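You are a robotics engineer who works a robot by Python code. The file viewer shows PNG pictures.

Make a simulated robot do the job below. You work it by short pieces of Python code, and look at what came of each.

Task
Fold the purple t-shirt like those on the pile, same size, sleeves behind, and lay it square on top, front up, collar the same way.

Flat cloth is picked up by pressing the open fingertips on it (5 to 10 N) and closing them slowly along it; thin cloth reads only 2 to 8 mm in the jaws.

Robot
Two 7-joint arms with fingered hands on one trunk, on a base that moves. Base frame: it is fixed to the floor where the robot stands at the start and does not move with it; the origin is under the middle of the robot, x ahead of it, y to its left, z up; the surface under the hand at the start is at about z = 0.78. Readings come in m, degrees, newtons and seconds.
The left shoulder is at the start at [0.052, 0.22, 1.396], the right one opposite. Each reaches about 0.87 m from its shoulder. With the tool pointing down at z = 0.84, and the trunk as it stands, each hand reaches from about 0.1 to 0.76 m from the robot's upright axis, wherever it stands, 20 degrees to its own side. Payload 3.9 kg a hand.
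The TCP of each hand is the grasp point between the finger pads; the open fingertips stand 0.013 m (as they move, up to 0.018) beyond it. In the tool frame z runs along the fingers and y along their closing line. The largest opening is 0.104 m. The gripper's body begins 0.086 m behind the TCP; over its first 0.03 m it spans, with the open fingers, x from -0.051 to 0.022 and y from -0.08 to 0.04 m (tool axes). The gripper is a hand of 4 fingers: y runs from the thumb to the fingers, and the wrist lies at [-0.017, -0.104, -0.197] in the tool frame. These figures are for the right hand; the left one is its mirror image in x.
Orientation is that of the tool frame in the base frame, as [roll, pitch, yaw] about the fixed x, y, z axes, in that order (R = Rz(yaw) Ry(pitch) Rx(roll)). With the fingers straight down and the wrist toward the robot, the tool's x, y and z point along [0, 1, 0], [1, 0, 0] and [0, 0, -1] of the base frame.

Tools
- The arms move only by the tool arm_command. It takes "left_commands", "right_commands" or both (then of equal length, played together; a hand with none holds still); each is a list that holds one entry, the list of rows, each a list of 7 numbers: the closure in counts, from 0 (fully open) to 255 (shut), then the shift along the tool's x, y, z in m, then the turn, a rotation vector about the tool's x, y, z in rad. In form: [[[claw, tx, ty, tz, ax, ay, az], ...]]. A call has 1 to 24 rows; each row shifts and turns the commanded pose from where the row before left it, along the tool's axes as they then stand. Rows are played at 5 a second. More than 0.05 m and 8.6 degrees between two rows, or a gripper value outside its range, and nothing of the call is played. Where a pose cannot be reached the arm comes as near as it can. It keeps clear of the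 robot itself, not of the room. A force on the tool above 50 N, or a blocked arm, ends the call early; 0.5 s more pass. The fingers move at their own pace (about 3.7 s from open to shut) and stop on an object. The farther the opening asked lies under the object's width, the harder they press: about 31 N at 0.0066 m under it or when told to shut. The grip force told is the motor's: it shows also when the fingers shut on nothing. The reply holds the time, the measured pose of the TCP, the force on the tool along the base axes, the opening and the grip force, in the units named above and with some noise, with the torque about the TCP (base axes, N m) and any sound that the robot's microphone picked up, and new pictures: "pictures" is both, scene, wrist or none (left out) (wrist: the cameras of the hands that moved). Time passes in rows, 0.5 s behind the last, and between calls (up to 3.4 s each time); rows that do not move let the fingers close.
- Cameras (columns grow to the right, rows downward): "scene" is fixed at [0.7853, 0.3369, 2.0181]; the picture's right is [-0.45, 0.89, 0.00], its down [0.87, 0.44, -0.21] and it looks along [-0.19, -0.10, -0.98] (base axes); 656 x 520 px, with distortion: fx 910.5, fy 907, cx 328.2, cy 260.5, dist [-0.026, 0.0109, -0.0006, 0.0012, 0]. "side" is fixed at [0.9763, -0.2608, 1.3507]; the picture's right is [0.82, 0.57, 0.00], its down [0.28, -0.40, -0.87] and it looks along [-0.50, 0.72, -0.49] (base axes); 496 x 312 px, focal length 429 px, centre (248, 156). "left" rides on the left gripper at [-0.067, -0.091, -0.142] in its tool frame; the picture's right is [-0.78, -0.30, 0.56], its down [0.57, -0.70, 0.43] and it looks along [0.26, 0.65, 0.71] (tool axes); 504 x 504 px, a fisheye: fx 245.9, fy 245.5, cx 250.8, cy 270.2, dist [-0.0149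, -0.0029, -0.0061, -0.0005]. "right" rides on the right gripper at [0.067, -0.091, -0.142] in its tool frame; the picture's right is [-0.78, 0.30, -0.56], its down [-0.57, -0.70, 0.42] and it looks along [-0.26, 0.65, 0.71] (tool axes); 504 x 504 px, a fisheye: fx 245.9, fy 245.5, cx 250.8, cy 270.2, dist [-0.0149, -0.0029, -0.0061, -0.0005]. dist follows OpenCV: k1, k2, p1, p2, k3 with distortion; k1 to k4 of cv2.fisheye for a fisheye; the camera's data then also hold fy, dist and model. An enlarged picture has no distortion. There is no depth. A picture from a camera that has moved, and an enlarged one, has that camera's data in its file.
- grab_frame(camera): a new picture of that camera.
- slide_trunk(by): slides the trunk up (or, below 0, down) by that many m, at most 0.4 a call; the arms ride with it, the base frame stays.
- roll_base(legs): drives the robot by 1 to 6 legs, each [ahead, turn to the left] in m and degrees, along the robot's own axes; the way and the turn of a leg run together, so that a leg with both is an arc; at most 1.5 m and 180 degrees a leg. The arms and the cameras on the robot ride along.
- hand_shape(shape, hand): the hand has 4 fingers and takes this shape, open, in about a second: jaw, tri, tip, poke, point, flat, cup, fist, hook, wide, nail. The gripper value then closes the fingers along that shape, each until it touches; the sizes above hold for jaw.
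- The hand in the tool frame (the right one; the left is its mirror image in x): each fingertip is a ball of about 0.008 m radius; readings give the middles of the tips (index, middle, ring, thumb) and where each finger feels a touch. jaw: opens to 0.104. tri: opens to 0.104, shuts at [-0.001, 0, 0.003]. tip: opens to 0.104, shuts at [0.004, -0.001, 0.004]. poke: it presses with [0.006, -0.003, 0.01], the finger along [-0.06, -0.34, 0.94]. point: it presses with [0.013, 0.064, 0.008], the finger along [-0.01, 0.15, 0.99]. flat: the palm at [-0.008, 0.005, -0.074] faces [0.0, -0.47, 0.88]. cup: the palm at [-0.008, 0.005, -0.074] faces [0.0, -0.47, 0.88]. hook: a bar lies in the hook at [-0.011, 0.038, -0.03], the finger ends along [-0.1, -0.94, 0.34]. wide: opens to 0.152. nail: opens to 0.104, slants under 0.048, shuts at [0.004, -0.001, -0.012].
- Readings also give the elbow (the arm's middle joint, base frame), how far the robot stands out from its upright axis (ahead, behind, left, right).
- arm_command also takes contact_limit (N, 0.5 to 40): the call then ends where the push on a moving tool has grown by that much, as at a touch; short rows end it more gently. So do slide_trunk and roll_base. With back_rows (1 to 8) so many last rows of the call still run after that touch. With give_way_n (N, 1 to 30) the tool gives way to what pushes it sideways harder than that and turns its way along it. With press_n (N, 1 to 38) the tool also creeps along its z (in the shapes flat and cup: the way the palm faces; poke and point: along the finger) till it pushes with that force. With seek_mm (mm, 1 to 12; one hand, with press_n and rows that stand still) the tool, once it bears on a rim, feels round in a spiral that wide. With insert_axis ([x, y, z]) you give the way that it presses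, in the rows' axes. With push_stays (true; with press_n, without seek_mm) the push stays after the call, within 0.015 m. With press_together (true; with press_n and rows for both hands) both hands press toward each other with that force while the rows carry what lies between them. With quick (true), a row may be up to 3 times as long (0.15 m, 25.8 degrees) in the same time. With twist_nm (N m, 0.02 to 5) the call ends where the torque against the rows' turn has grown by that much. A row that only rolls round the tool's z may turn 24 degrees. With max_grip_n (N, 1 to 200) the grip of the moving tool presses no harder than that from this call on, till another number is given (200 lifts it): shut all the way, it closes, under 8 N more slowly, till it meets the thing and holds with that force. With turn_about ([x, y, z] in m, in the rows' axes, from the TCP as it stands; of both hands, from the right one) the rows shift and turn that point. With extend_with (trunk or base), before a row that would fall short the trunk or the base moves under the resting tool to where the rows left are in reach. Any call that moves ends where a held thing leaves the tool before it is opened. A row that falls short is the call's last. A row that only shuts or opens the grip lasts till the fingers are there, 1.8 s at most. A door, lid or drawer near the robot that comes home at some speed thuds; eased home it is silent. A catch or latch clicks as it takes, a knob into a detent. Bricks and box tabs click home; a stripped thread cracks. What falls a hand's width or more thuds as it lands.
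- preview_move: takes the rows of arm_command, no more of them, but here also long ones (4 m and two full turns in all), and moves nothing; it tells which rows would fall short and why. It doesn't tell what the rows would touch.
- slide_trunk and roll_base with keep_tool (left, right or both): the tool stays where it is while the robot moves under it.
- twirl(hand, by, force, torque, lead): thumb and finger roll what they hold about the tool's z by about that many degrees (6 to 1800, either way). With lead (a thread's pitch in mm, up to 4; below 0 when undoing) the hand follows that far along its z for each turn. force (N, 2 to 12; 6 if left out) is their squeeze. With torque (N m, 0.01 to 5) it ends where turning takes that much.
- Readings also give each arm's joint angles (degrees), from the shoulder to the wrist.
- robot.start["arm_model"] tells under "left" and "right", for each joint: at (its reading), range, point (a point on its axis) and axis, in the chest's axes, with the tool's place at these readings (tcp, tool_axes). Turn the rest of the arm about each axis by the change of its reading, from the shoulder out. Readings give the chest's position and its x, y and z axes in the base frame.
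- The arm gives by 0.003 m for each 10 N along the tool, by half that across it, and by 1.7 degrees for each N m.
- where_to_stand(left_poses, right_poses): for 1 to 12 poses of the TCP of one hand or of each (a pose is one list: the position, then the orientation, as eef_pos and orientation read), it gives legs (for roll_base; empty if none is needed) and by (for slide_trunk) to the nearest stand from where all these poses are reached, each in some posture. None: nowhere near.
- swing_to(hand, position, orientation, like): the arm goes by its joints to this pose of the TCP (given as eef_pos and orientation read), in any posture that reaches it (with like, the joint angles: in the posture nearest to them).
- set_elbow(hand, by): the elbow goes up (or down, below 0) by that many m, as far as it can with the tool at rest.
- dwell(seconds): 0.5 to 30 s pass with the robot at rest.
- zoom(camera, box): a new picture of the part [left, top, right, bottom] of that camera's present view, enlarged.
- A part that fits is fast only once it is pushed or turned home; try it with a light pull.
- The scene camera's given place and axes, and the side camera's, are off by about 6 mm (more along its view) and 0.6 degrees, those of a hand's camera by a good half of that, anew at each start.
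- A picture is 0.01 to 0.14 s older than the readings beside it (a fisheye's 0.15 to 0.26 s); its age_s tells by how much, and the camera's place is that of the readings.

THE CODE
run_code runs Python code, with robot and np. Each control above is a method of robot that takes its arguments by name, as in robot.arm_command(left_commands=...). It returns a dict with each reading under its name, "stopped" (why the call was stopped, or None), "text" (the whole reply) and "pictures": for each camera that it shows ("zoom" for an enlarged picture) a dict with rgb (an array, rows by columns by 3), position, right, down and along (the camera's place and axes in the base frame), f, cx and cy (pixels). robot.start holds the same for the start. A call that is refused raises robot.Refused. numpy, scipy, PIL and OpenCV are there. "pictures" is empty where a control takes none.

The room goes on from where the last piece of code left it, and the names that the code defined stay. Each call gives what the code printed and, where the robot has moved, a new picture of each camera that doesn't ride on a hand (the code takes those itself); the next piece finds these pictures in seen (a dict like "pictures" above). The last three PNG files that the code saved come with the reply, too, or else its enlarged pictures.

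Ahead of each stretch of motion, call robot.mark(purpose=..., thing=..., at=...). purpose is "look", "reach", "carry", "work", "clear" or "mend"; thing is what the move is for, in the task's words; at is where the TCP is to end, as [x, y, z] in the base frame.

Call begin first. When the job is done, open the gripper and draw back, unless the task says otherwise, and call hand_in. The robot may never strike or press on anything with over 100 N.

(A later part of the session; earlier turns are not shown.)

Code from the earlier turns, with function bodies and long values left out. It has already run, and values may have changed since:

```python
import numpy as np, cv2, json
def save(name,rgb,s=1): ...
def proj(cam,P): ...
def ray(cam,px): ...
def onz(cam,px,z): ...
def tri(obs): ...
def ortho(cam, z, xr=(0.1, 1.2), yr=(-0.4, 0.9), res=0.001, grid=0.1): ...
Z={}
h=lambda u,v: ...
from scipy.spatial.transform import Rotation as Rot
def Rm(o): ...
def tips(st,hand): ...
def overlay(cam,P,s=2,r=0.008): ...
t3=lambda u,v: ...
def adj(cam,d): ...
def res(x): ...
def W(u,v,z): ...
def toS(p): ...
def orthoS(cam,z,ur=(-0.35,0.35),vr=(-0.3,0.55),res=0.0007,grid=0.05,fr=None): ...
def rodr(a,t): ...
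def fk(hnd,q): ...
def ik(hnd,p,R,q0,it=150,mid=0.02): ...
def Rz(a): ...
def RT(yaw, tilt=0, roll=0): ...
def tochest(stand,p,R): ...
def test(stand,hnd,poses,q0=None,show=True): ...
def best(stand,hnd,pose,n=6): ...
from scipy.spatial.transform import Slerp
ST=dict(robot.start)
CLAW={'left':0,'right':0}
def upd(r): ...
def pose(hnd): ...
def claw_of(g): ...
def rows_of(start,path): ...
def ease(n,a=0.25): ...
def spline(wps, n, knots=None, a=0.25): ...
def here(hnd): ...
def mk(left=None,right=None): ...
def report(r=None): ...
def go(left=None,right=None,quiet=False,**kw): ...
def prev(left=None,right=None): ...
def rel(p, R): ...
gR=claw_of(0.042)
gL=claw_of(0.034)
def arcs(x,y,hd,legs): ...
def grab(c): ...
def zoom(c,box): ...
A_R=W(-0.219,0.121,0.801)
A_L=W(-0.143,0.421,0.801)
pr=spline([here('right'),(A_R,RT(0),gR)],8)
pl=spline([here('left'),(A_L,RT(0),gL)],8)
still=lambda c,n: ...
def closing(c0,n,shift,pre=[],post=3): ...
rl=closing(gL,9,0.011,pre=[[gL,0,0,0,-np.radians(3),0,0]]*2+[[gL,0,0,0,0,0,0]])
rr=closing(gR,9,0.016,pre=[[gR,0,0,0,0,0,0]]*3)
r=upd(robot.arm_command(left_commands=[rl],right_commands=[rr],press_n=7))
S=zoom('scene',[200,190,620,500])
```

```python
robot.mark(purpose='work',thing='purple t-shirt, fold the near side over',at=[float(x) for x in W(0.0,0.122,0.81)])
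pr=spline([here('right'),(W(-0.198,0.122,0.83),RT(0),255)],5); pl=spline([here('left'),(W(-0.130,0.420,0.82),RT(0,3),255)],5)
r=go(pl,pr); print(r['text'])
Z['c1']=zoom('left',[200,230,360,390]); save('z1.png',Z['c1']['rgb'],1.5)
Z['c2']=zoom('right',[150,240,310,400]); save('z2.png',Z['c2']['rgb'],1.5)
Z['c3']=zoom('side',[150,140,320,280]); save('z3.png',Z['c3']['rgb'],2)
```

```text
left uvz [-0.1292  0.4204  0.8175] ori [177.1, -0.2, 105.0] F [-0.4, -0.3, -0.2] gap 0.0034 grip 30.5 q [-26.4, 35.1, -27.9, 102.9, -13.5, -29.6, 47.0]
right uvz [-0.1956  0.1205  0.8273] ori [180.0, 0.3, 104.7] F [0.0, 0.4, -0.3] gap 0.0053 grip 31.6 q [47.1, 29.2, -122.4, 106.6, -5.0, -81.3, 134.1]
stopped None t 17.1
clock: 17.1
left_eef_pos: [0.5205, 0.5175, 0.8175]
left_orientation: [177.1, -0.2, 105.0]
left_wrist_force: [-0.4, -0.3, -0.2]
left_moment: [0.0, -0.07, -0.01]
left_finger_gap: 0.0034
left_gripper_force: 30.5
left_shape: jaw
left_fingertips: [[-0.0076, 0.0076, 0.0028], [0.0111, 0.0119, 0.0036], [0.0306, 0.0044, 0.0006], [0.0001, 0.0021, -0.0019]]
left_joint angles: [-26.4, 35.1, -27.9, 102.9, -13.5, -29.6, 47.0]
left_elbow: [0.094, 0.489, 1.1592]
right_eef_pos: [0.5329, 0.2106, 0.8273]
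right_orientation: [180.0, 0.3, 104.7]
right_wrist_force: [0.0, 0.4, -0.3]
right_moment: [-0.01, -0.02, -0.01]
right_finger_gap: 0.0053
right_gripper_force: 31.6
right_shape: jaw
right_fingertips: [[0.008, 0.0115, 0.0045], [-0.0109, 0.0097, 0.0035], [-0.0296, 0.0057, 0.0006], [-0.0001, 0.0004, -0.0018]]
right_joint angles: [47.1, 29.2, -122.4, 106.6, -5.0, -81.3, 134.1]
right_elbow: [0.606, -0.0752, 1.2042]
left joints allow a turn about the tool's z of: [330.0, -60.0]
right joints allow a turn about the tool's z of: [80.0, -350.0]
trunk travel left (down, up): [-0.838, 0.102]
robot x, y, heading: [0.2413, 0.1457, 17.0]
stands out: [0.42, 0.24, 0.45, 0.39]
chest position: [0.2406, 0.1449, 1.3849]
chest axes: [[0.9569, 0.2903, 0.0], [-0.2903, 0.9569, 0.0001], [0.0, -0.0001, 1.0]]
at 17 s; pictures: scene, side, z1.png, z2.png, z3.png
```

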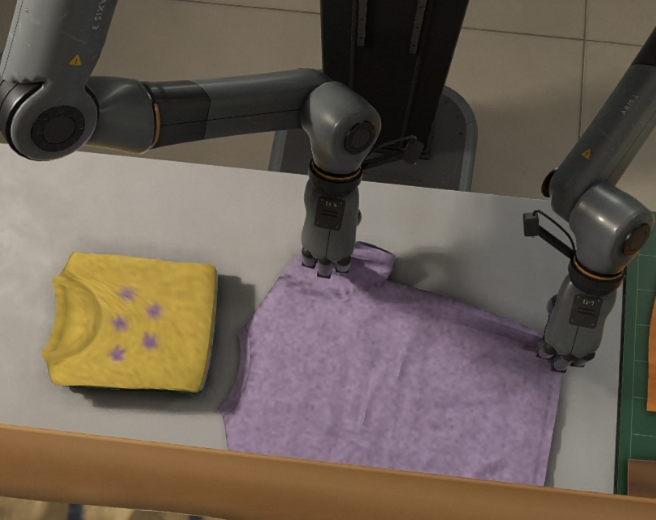

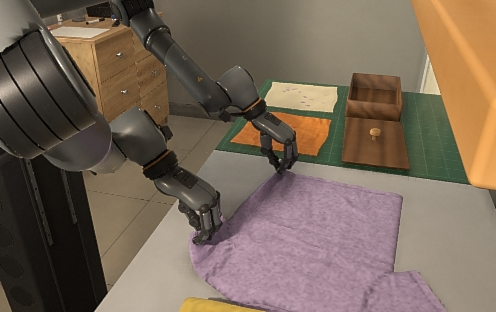

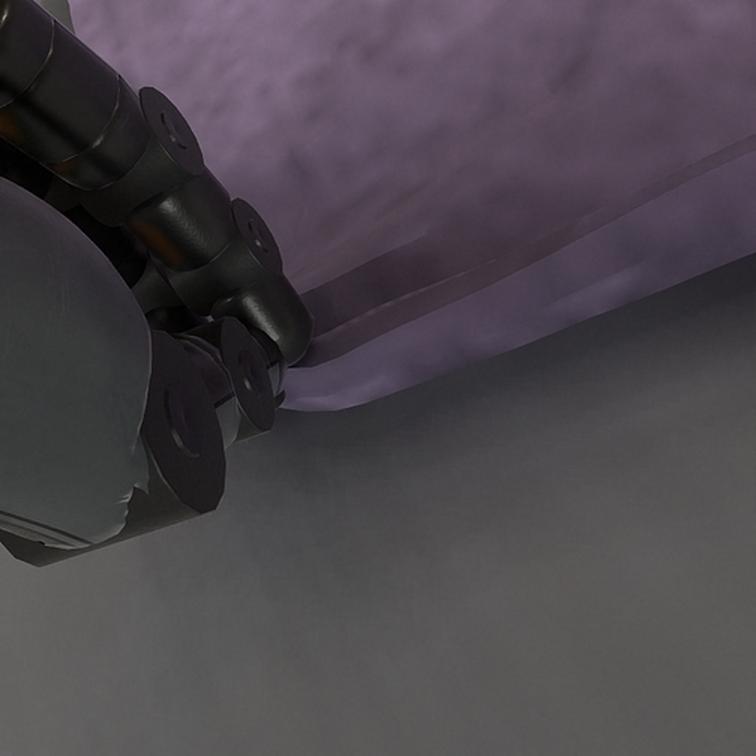

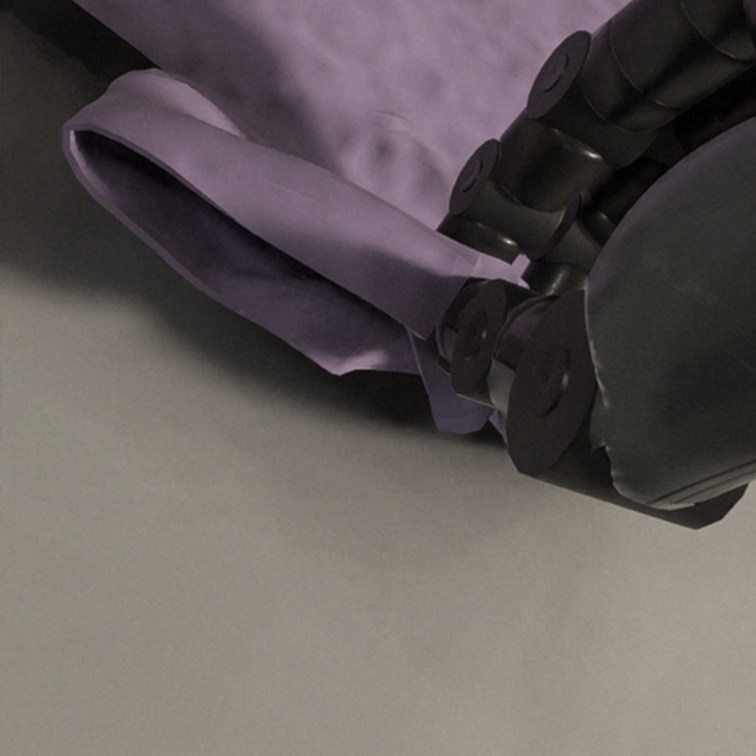

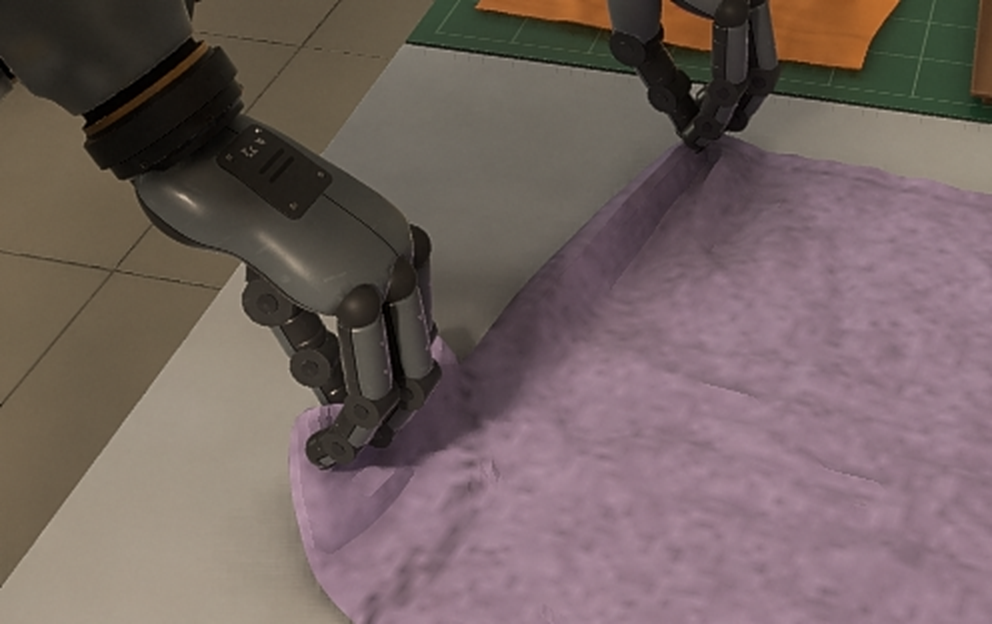

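```python
pr=spline([here('right'),(W(-0.16,0.122,0.865),RT(0,-6),255),(W(-0.10,0.122,0.88),RT(0,-14),255),(W(-0.045,0.122,0.865),RT(0,-24),255),(W(-0.015,0.122,0.835),RT(0,-30),255)],14,knots=[0,1,2.2,3.3,4.1])
pl=spline([here('left'),(W(-0.115,0.420,0.832),RT(0,-6),255),(W(-0.092,0.420,0.838),RT(0,-16),255),(W(-0.068,0.420,0.833),RT(0,-27),255),(W(-0.055,0.420,0.824),RT(0,-35),255)],14,knots=[0,1,2.2,3.3,4.1])
r=prev(pl,pr)
if 'every row is in reach' in r['text']:
    r=go(pl,pr); print(ST['right_elbow'])
    S=zoom('scene',[200,190,620,500]); save('o1.png',orthoS(S,0.785,ur=(-0.3,0.12),vr=(-0.05,0.52),res=0.0005))
    HL=grab('left');save('z1.png',HL['rgb'],2)
    Z['c3']=zoom('side',[170,130,420,300]); save('z3.png',Z['c3']['rgb'],2)
```

```text
every row is in reach
left fingertips at the last pose, as now bent (base frame): [[0.598, 0.531, 0.816], [0.596, 0.549, 0.813], [0.587, 0.566, 0.821], [0.594, 0.537, 0.823]]
right fingertips at the last pose, as now bent (base frame): [[0.712, 0.269, 0.825], [0.716, 0.25, 0.827], [0.718, 0.231, 0.831], [0.707, 0.259, 0.835]]
left uvz [-0.0558  0.4199  0.8226] ori [-144.7, 0.2, 104.9] F [0.0, -0.2, 0.5] gap 0.0021 grip 31.0 q [13.8, 39.1, -40.0, 85.1, 39.9, -71.8, 29.6]
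right uvz [-0.0154  0.1228  0.8346] ori [-149.9, -0.1, 104.9] F [0.2, 0.7, 0.4] gap 0.0053 grip 31.0 q [63.8, 27.6, -105.9, 81.7, 60.4, -49.6, 85.6]
stopped None t 20.6
[0.652, -0.0251, 1.2738]
at 21 s; pictures: scene, side, o1.png, z1.png, z3.png
```

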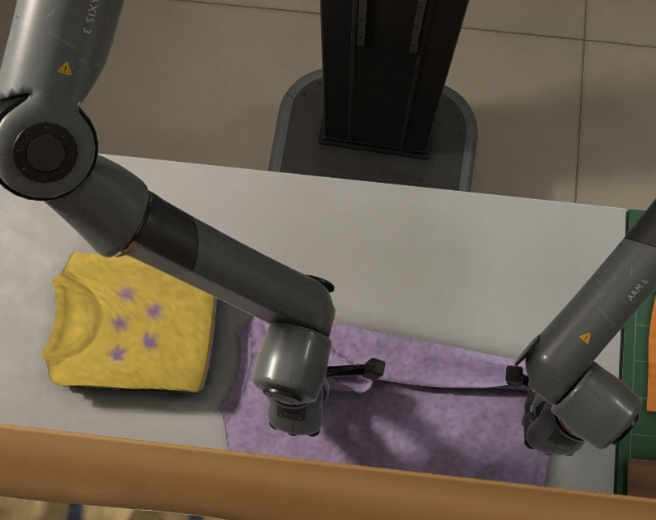

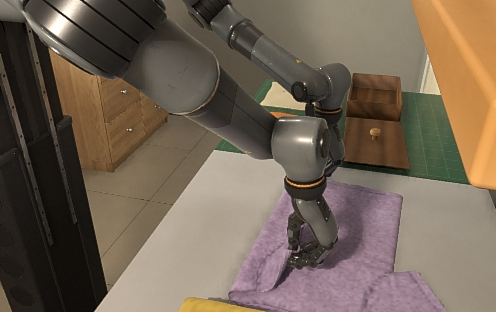

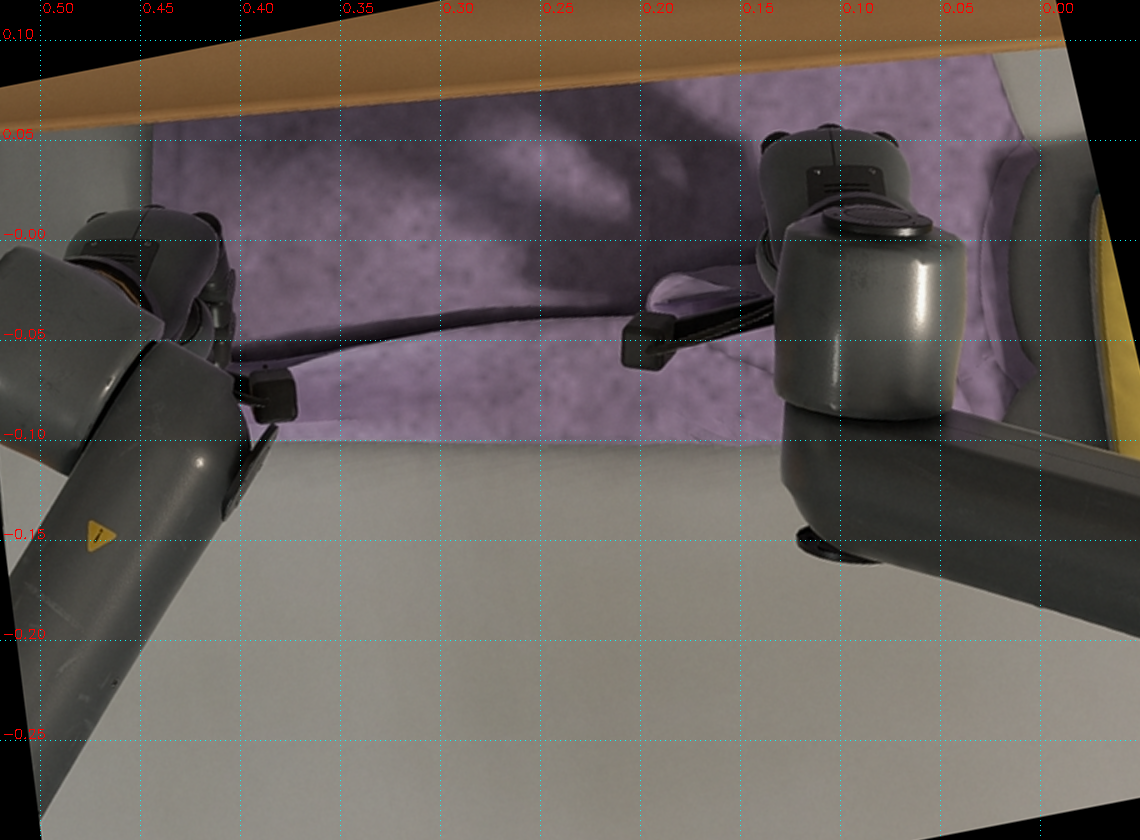

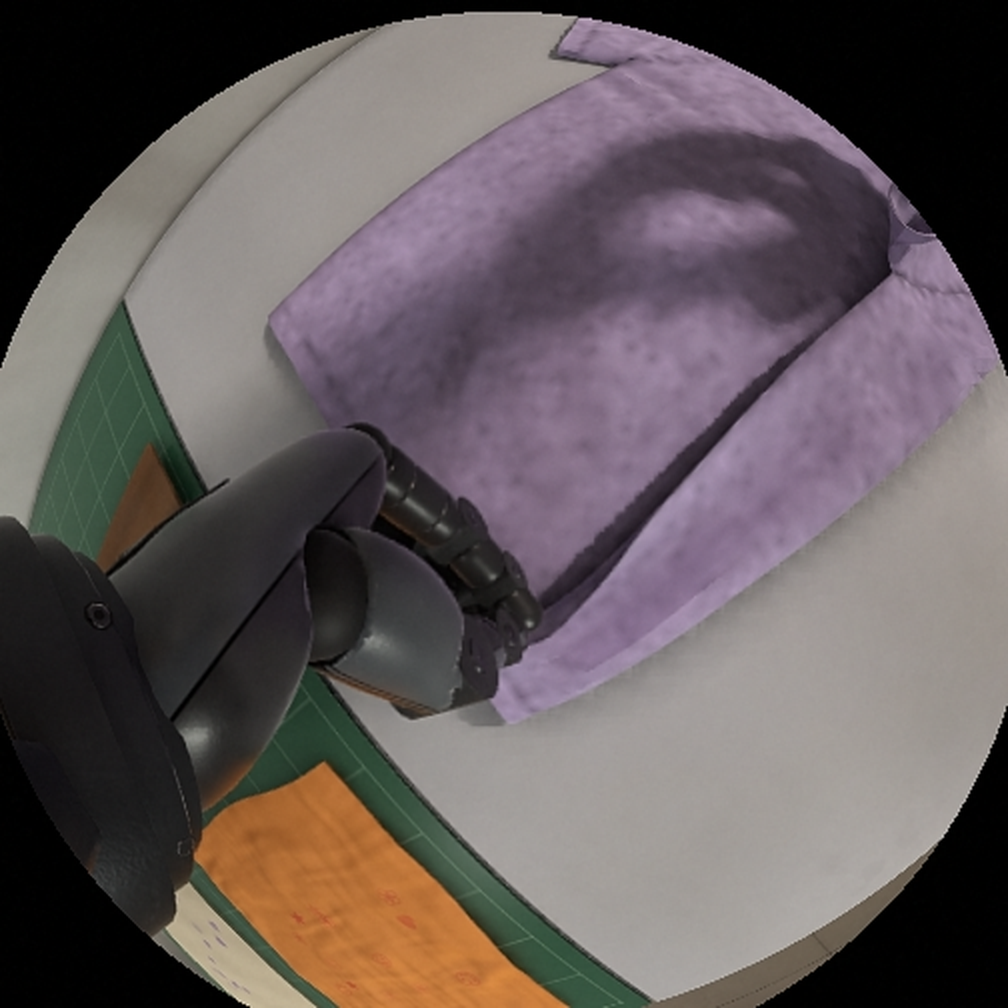

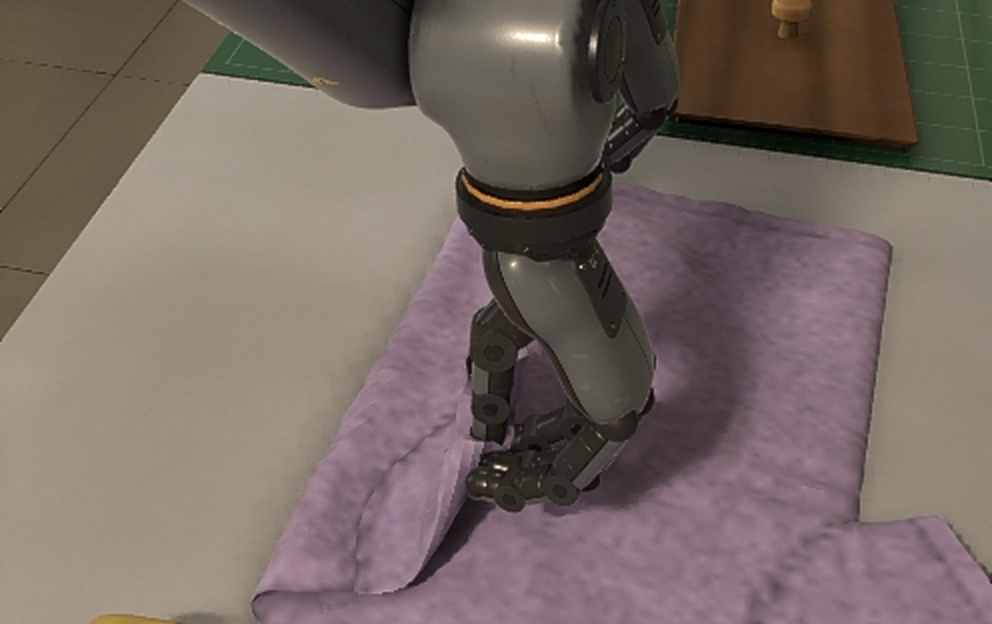

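```python
c=Z['c3']
print('far hem',toS(onz(c,h(890,243),0.781)),'far pit',toS(onz(c,h(860,521),0.779)),'far edge mid',toS(onz(c,h(877,390),0.779)),'fold shoulder',toS(onz(c,h(252,604),0.787)),toS(onz(c,h(345,417),0.787)),toS(onz(c,h(452,230),0.787)))
print('L far hem',toS(onz(HL,h(270,317),0.781)),'L fold hem',toS(onz(HL,h(511,723),0.785)),toS(onz(HL,h(750,583),0.785)),toS(onz(HL,h(985,380),0.785)))
HR=grab('right'); save('z2.png',HR['rgb'],2)
Z['c1']=zoom('left',[210,250,340,380]); save('z1.png',Z['c1']['rgb'],2)
```

```text
far hem [[0.1624 0.4429 0.781 ]] far pit [[0.1618 0.1874 0.779 ]] far edge mid [[0.1636 0.2947 0.779 ]] fold shoulder [[-0.0991  0.0256  0.787 ]] [[-0.1024  0.1623  0.787 ]] [[-0.0985  0.3522  0.787 ]]
L far hem [[0.1739 0.4513 0.781 ]] L fold hem [[-0.0936  0.4568  0.785 ]] [[-0.0981  0.3323  0.785 ]] [[-0.1012  0.157   0.785 ]]
at 21 s; pictures: z2.png, z1.png
```

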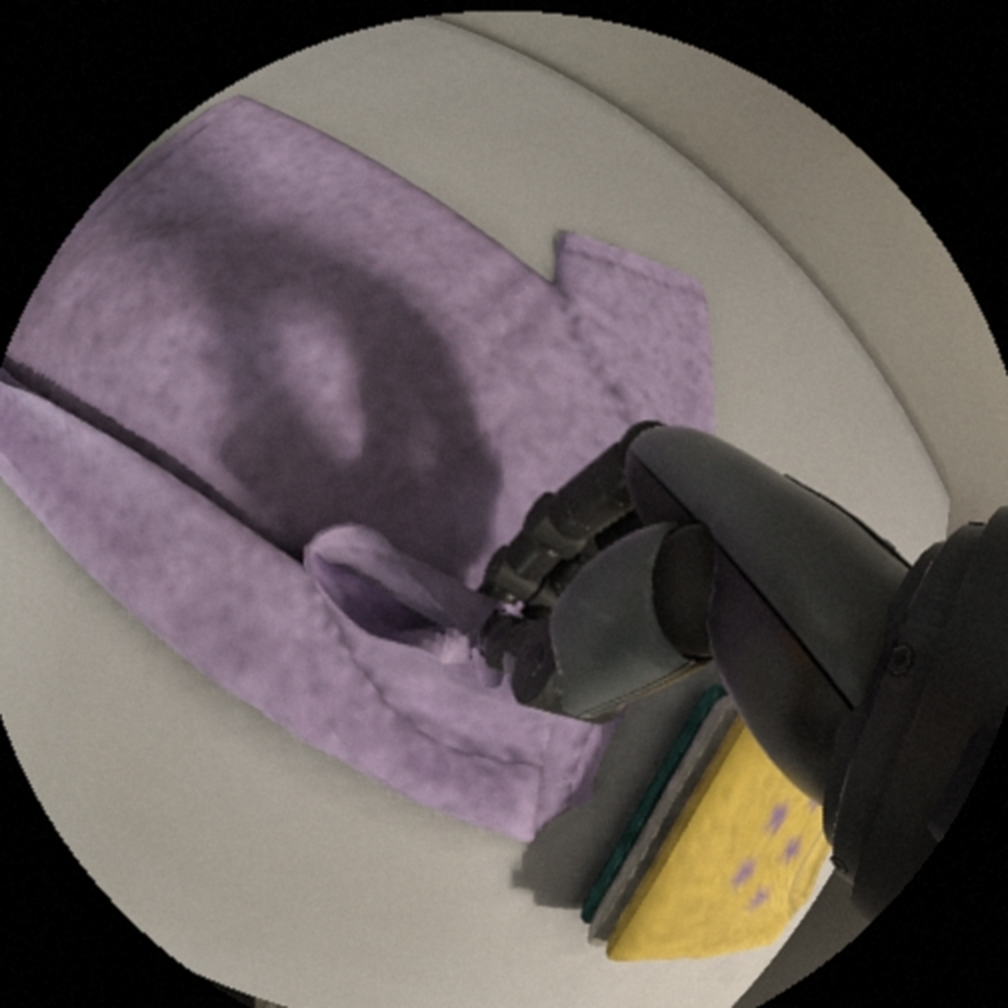

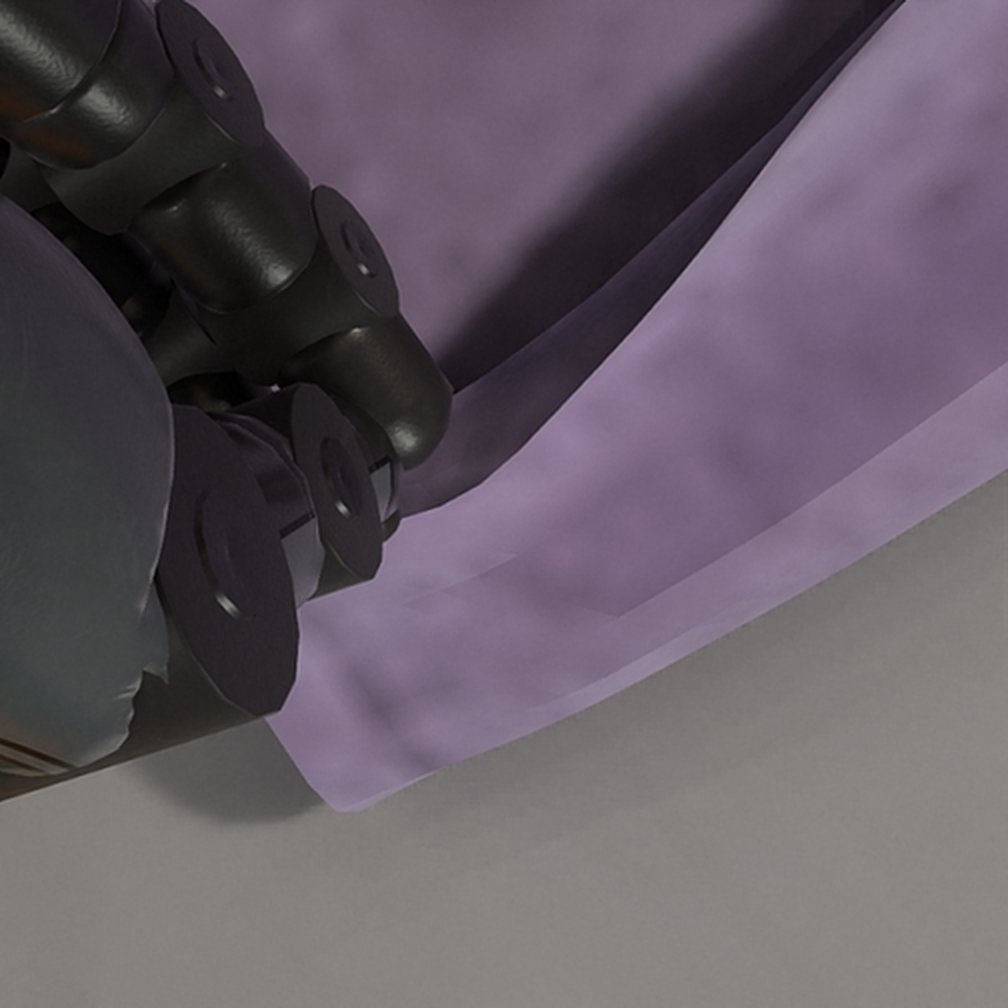

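```python
pr=spline([here('right'),(W(0.010,0.122,0.820),RT(0,-32),255)],4); pl=spline([here('left'),(W(-0.035,0.420,0.815),RT(0,-35),255)],4)
r=go(pl,pr)
S=zoom('scene',[200,190,620,500]); save('o1.png',orthoS(S,0.785,ur=(-0.3,0.12),vr=(-0.05,0.52),res=0.0005))
Z['c3']=zoom('side',[170,130,420,300]); save('z3.png',Z['c3']['rgb'],2)
```

```text
left uvz [-0.0344  0.4204  0.8153] ori [-145.2, 0.2, 104.7] F [-0.1, -0.3, 0.6] gap 0.0021 grip 31.1 q [17.4, 36.7, -40.7, 79.0, 40.4, -70.2, 27.8]
right uvz [0.0099 0.1221 0.8195] ori [-148.1, 0.3, 105.0] F [0.2, 0.6, 0.4] gap 0.0053 grip 31.2 q [62.6, 22.2, -104.2, 69.9, 67.9, -49.0, 75.8]
stopped None t 21.9
at 22 s; pictures: scene, side, o1.png, z3.png
```

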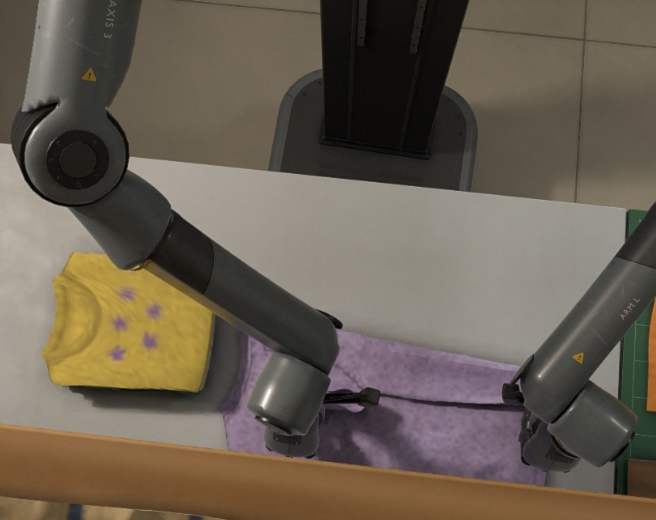

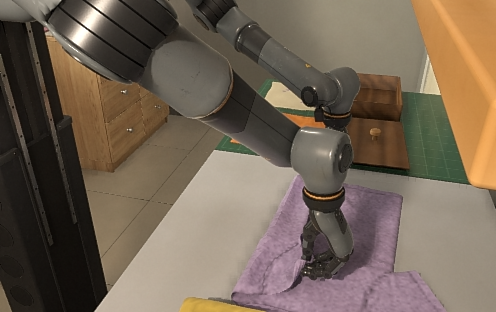

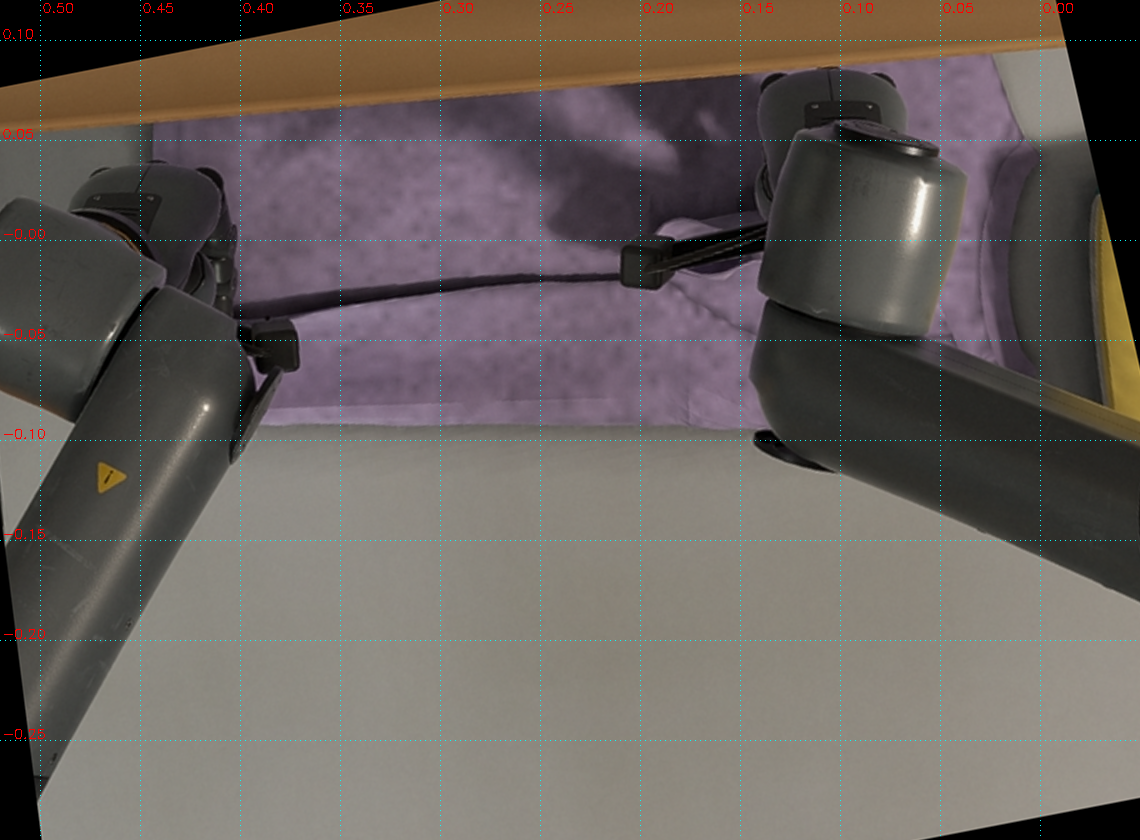

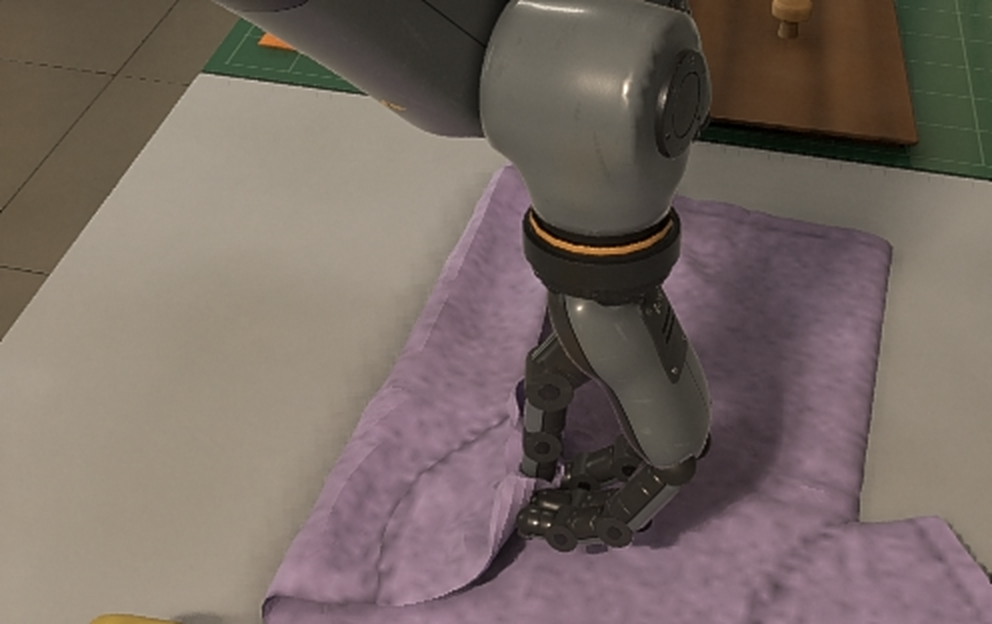

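```python
robot.mark(purpose='clear',thing='purple t-shirt, near side',at=[float(x) for x in W(0.12,0.12,0.95)])
c1=claw_of(0.03)
def seq(hnd,wps,ns):
    out=[]; cur=here(hnd)
    for w,n in zip(wps,ns):
        S_=Slerp([0,1],Rot.from_matrix([cur[1],w[1]]))
        for i in range(1,n+1):
            s=i/n; out.append((cur[0]+(w[0]-cur[0])*s,S_(s).as_matrix(),round(cur[2]+(w[2]-cur[2])*s)))
        cur=w
    return out
a=(W(0.021,0.122,0.826),RT(0,-30),c1); b=(W(-0.024,0.420,0.821),RT(0,-33),c1)
pr=seq('right',[a],[6])+spline([a,(W(0.06,0.122,0.842),RT(0,-20),gR),(W(0.10,0.122,0.89),RT(0,-6),gR),(W(0.12,0.122,0.95),RT(0,0),gR)],12,a=0.2)
pl=seq('left',[b],[6])+spline([b,(W(0.01,0.420,0.835),RT(0,-24),gR),(W(0.06,0.42,0.885),RT(0,-8),gR),(W(0.10,0.42,0.95),RT(0,0),gR)],12,a=0.2)
r=prev(pl,pr)
if 'every row is in reach' in r['text']:
    r=go(pl,pr); print(ST['right_elbow'])
    S=zoom('scene',[200,190,620,500]); save('o1.png',orthoS(S,0.785,ur=(-0.3,0.12),vr=(-0.05,0.52),res=0.0005))
    HL=grab('left');save('z1.png',HL['rgb'],2)
    Z['c3']=zoom('side',[200,150,460,312]); save('z3.png',Z['c3']['rgb'],2)
```

```text
every row is in reach
left fingertips at the last pose, as now bent (base frame): [[0.752, 0.57, 0.947], [0.751, 0.588, 0.945], [0.738, 0.605, 0.95], [0.744, 0.575, 0.951]]
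right fingertips at the last pose, as now bent (base frame): [[0.848, 0.303, 0.946], [0.851, 0.284, 0.947], [0.852, 0.264, 0.949], [0.838, 0.292, 0.951]]
left uvz [0.0999 0.4193 0.9503] ori [-179.9, -0.4, 104.7] F [-0.3, 0.1, -0.2] gap 0.0409 grip 0.0 q [15.6, 41.8, -33.2, 94.4, 21.6, -54.2, 37.6]
right uvz [0.1203 0.1211 0.9509] ori [-179.6, -0.3, 104.5] F [-0.2, 0.1, -0.2] gap 0.0405 grip 0.0 q [70.4, 35.4, -103.8, 88.0, 30.1, -53.0, 103.8]
stopped None t 26.5
[0.669, -0.0479, 1.3202]
at 26 s; pictures: scene, side, o1.png, z1.png, z3.png
```

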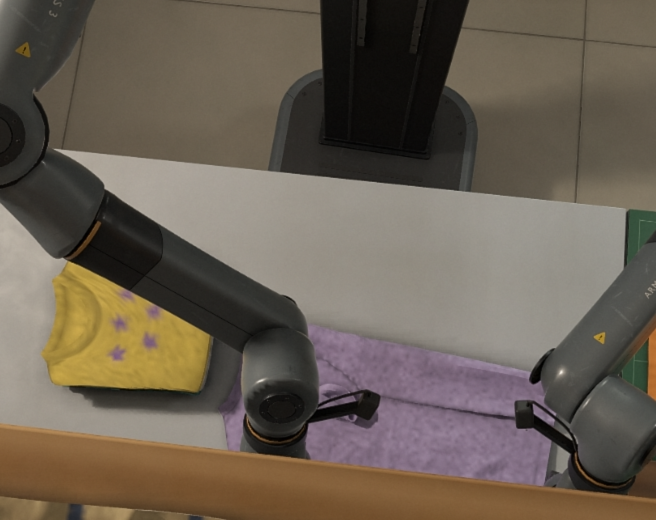

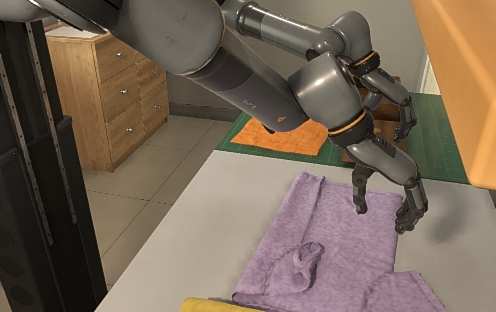

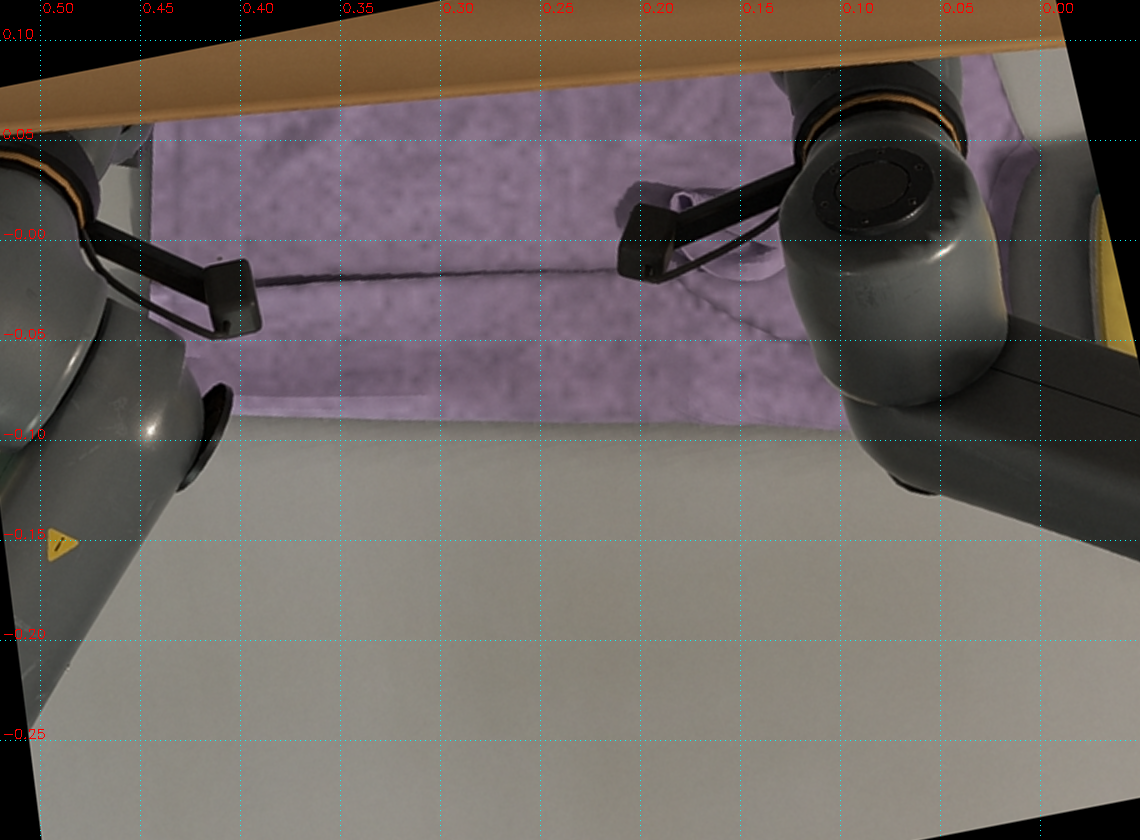

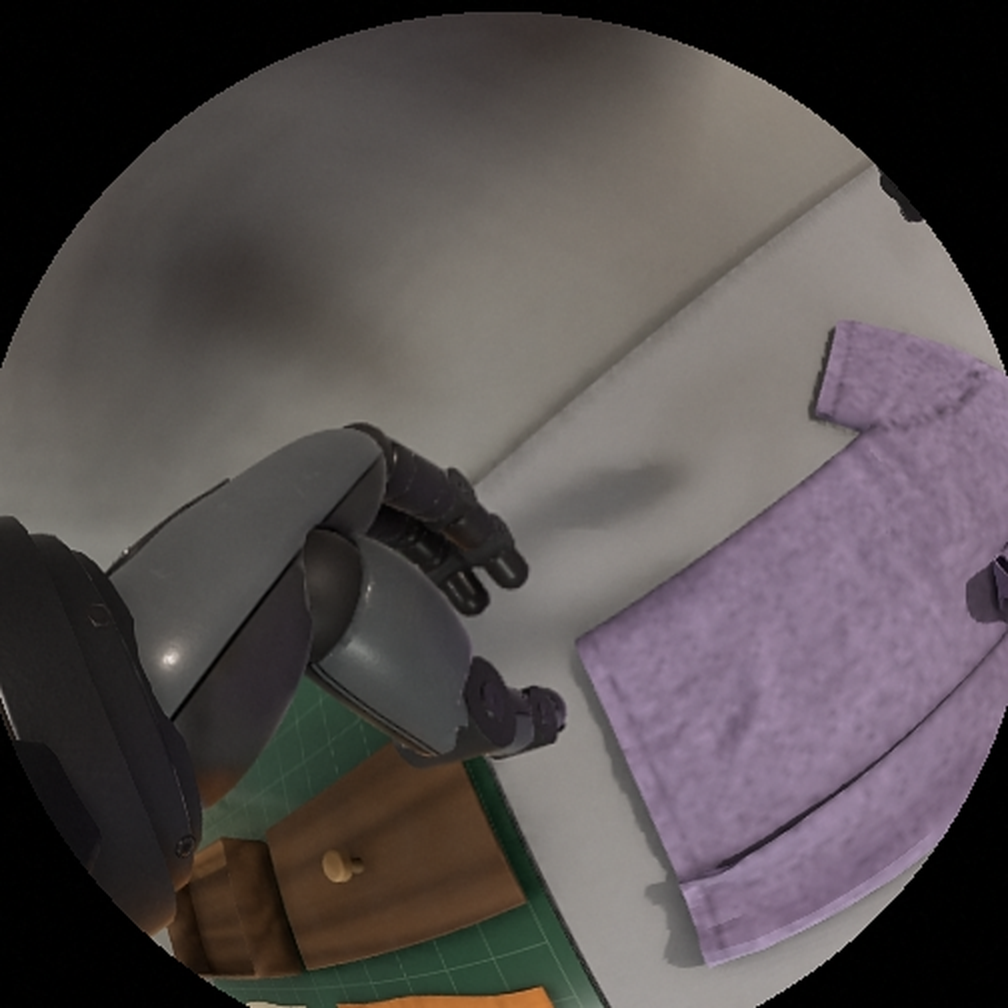

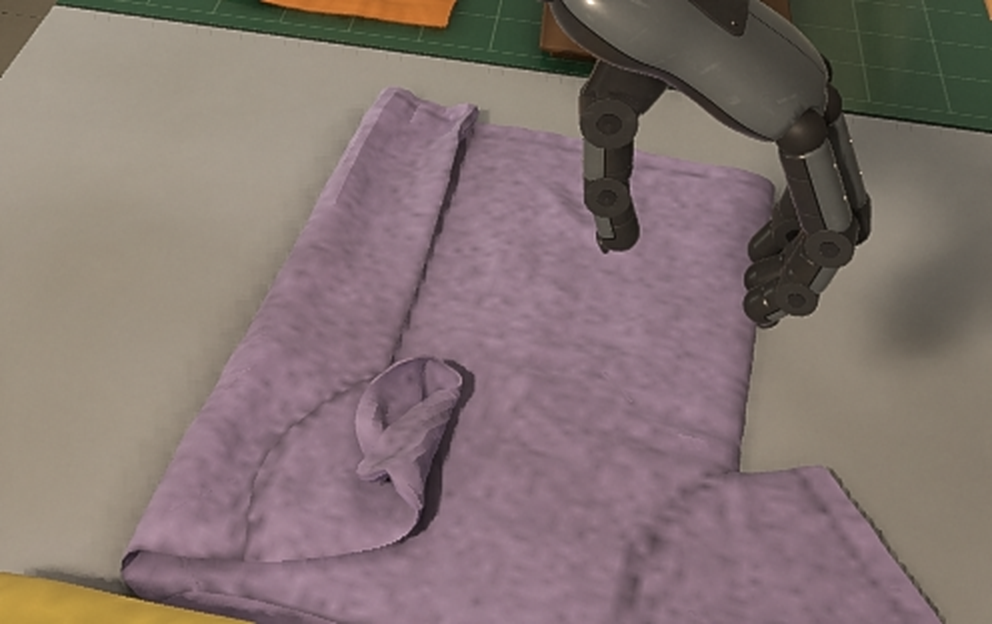

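```python
HR=grab('right');save('z0.png',HR['rgb'],2)
Z['c3']=zoom('side',[275,228,345,302]); save('z3.png',Z['c3']['rgb'],2)
Z['c4']=zoom('scene',[290,360,390,440]); save('z4.png',Z['c4']['rgb'],1.5)
```

```text
at 26 s; pictures: z0.png, z3.png, z4.png
```

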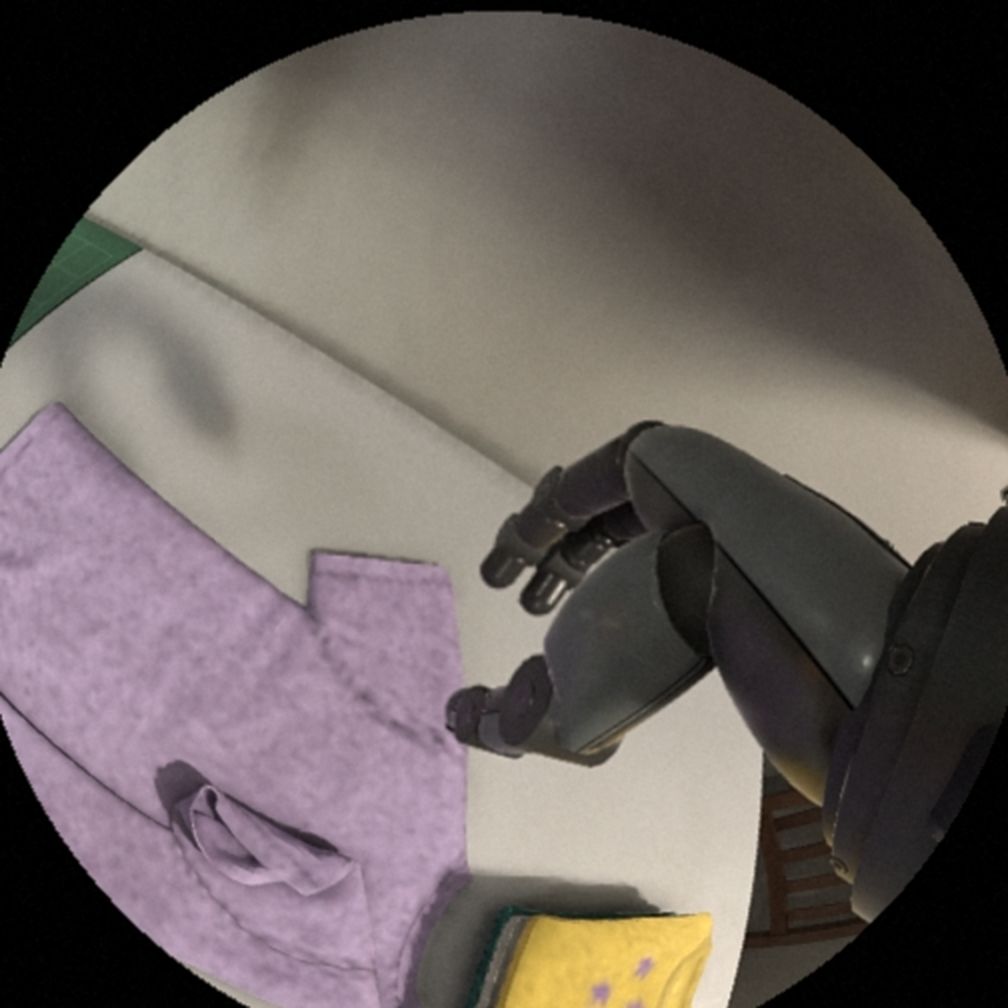

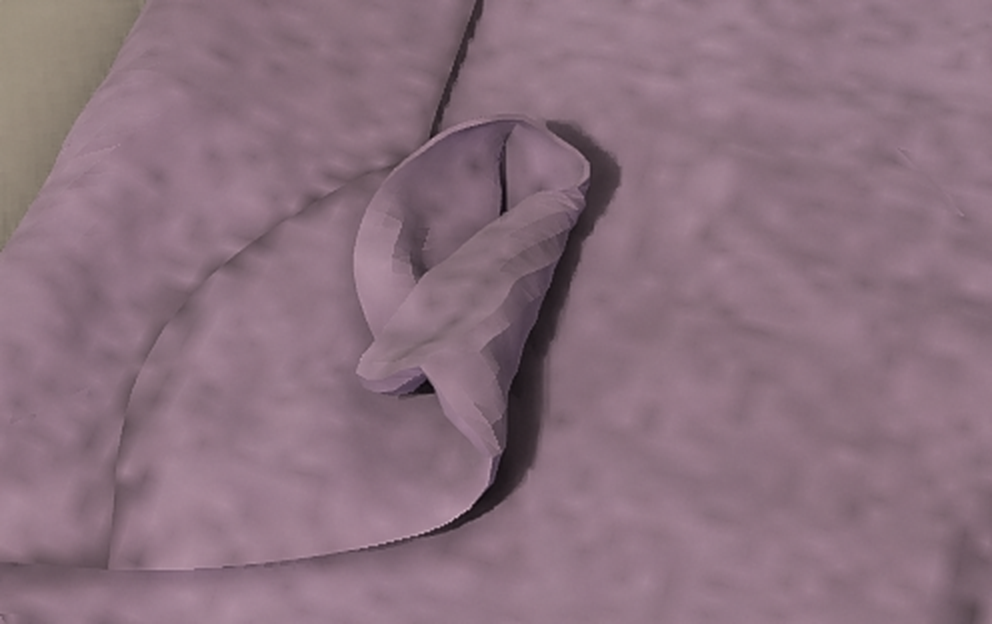

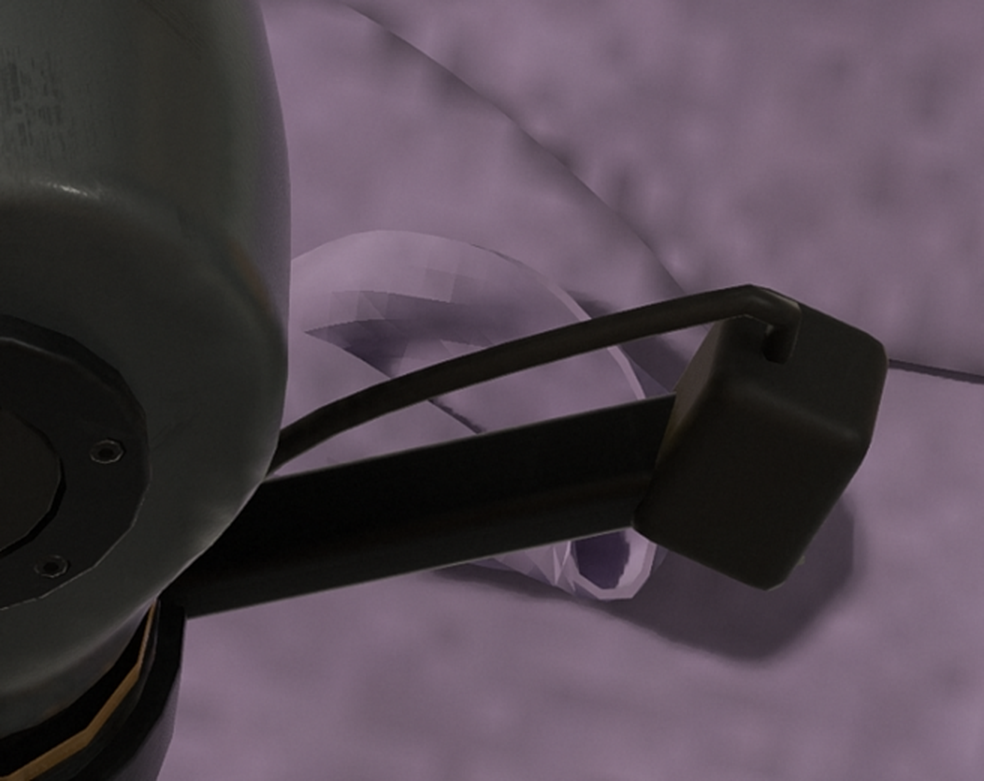

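```python
c3,c4=Z['c3'],Z['c4']; f15=lambda u,v:((u+.5)/1.5-.5,(v+.5)/1.5-.5)
for nm,o in {'cuff low corner':[(c3,h(586,172)),(c4,f15(618,598)),(HR,h(209,787))],'tip':[(c3,h(362,378)),(HR,h(305,893))],'roll end':[(c3,h(497,455)),(HR,h(352,860))]}.items():
    p,e=tri(o); print(nm,toS(p),np.round(e,4))
print('far sleeve top',toS(onz(HR,h(447,566),0.781)),'low',toS(onz(HR,h(315,552),0.785)),'pit',toS(onz(HR,h(307,607),0.779)),'hem',toS(onz(HR,h(57,404),0.781)),'collar',toS(onz(HR,h(470,875),0.783)))
print('L: hem',toS(onz(HL,h(577,641),0.779)),'edge',toS(onz(HL,h(700,560),0.779)),'pit',toS(onz(HL,h(862,432),0.779)),'flap corner',toS(onz(HL,h(680,882),0.792)),'fold corner',toS(onz(HL,h(706,965),0.785)))
save('o1.png',orthoS(HR,0.785,ur=(-0.12,0.3),vr=(-0.05,0.52),res=0.0005))
```

```text
cuff low corner [0.0241 0.1816 0.7978] [0.0012 0.0006 0.0017]
tip [-0.0081  0.1062  0.7943] [0.0019 0.0019]
roll end [0.0246 0.0895 0.7994] [0.0018 0.0018]
far sleeve top [[0.2543 0.1077 0.781 ]] low [[0.1961 0.1993 0.785 ]] pit [[0.1605 0.1831 0.779 ]] hem [[0.1599 0.443  0.781 ]] collar [[0.0419 0.0011 0.783 ]]
L: hem [[0.1702 0.4467 0.779 ]] edge [[0.1682 0.34   0.779 ]] pit [[0.1682 0.1798 0.779 ]] flap corner [[-0.0175  0.4466  0.792 ]] fold corner [[-0.0816  0.4545  0.785 ]]
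at 26 s; pictures: o1.png
```

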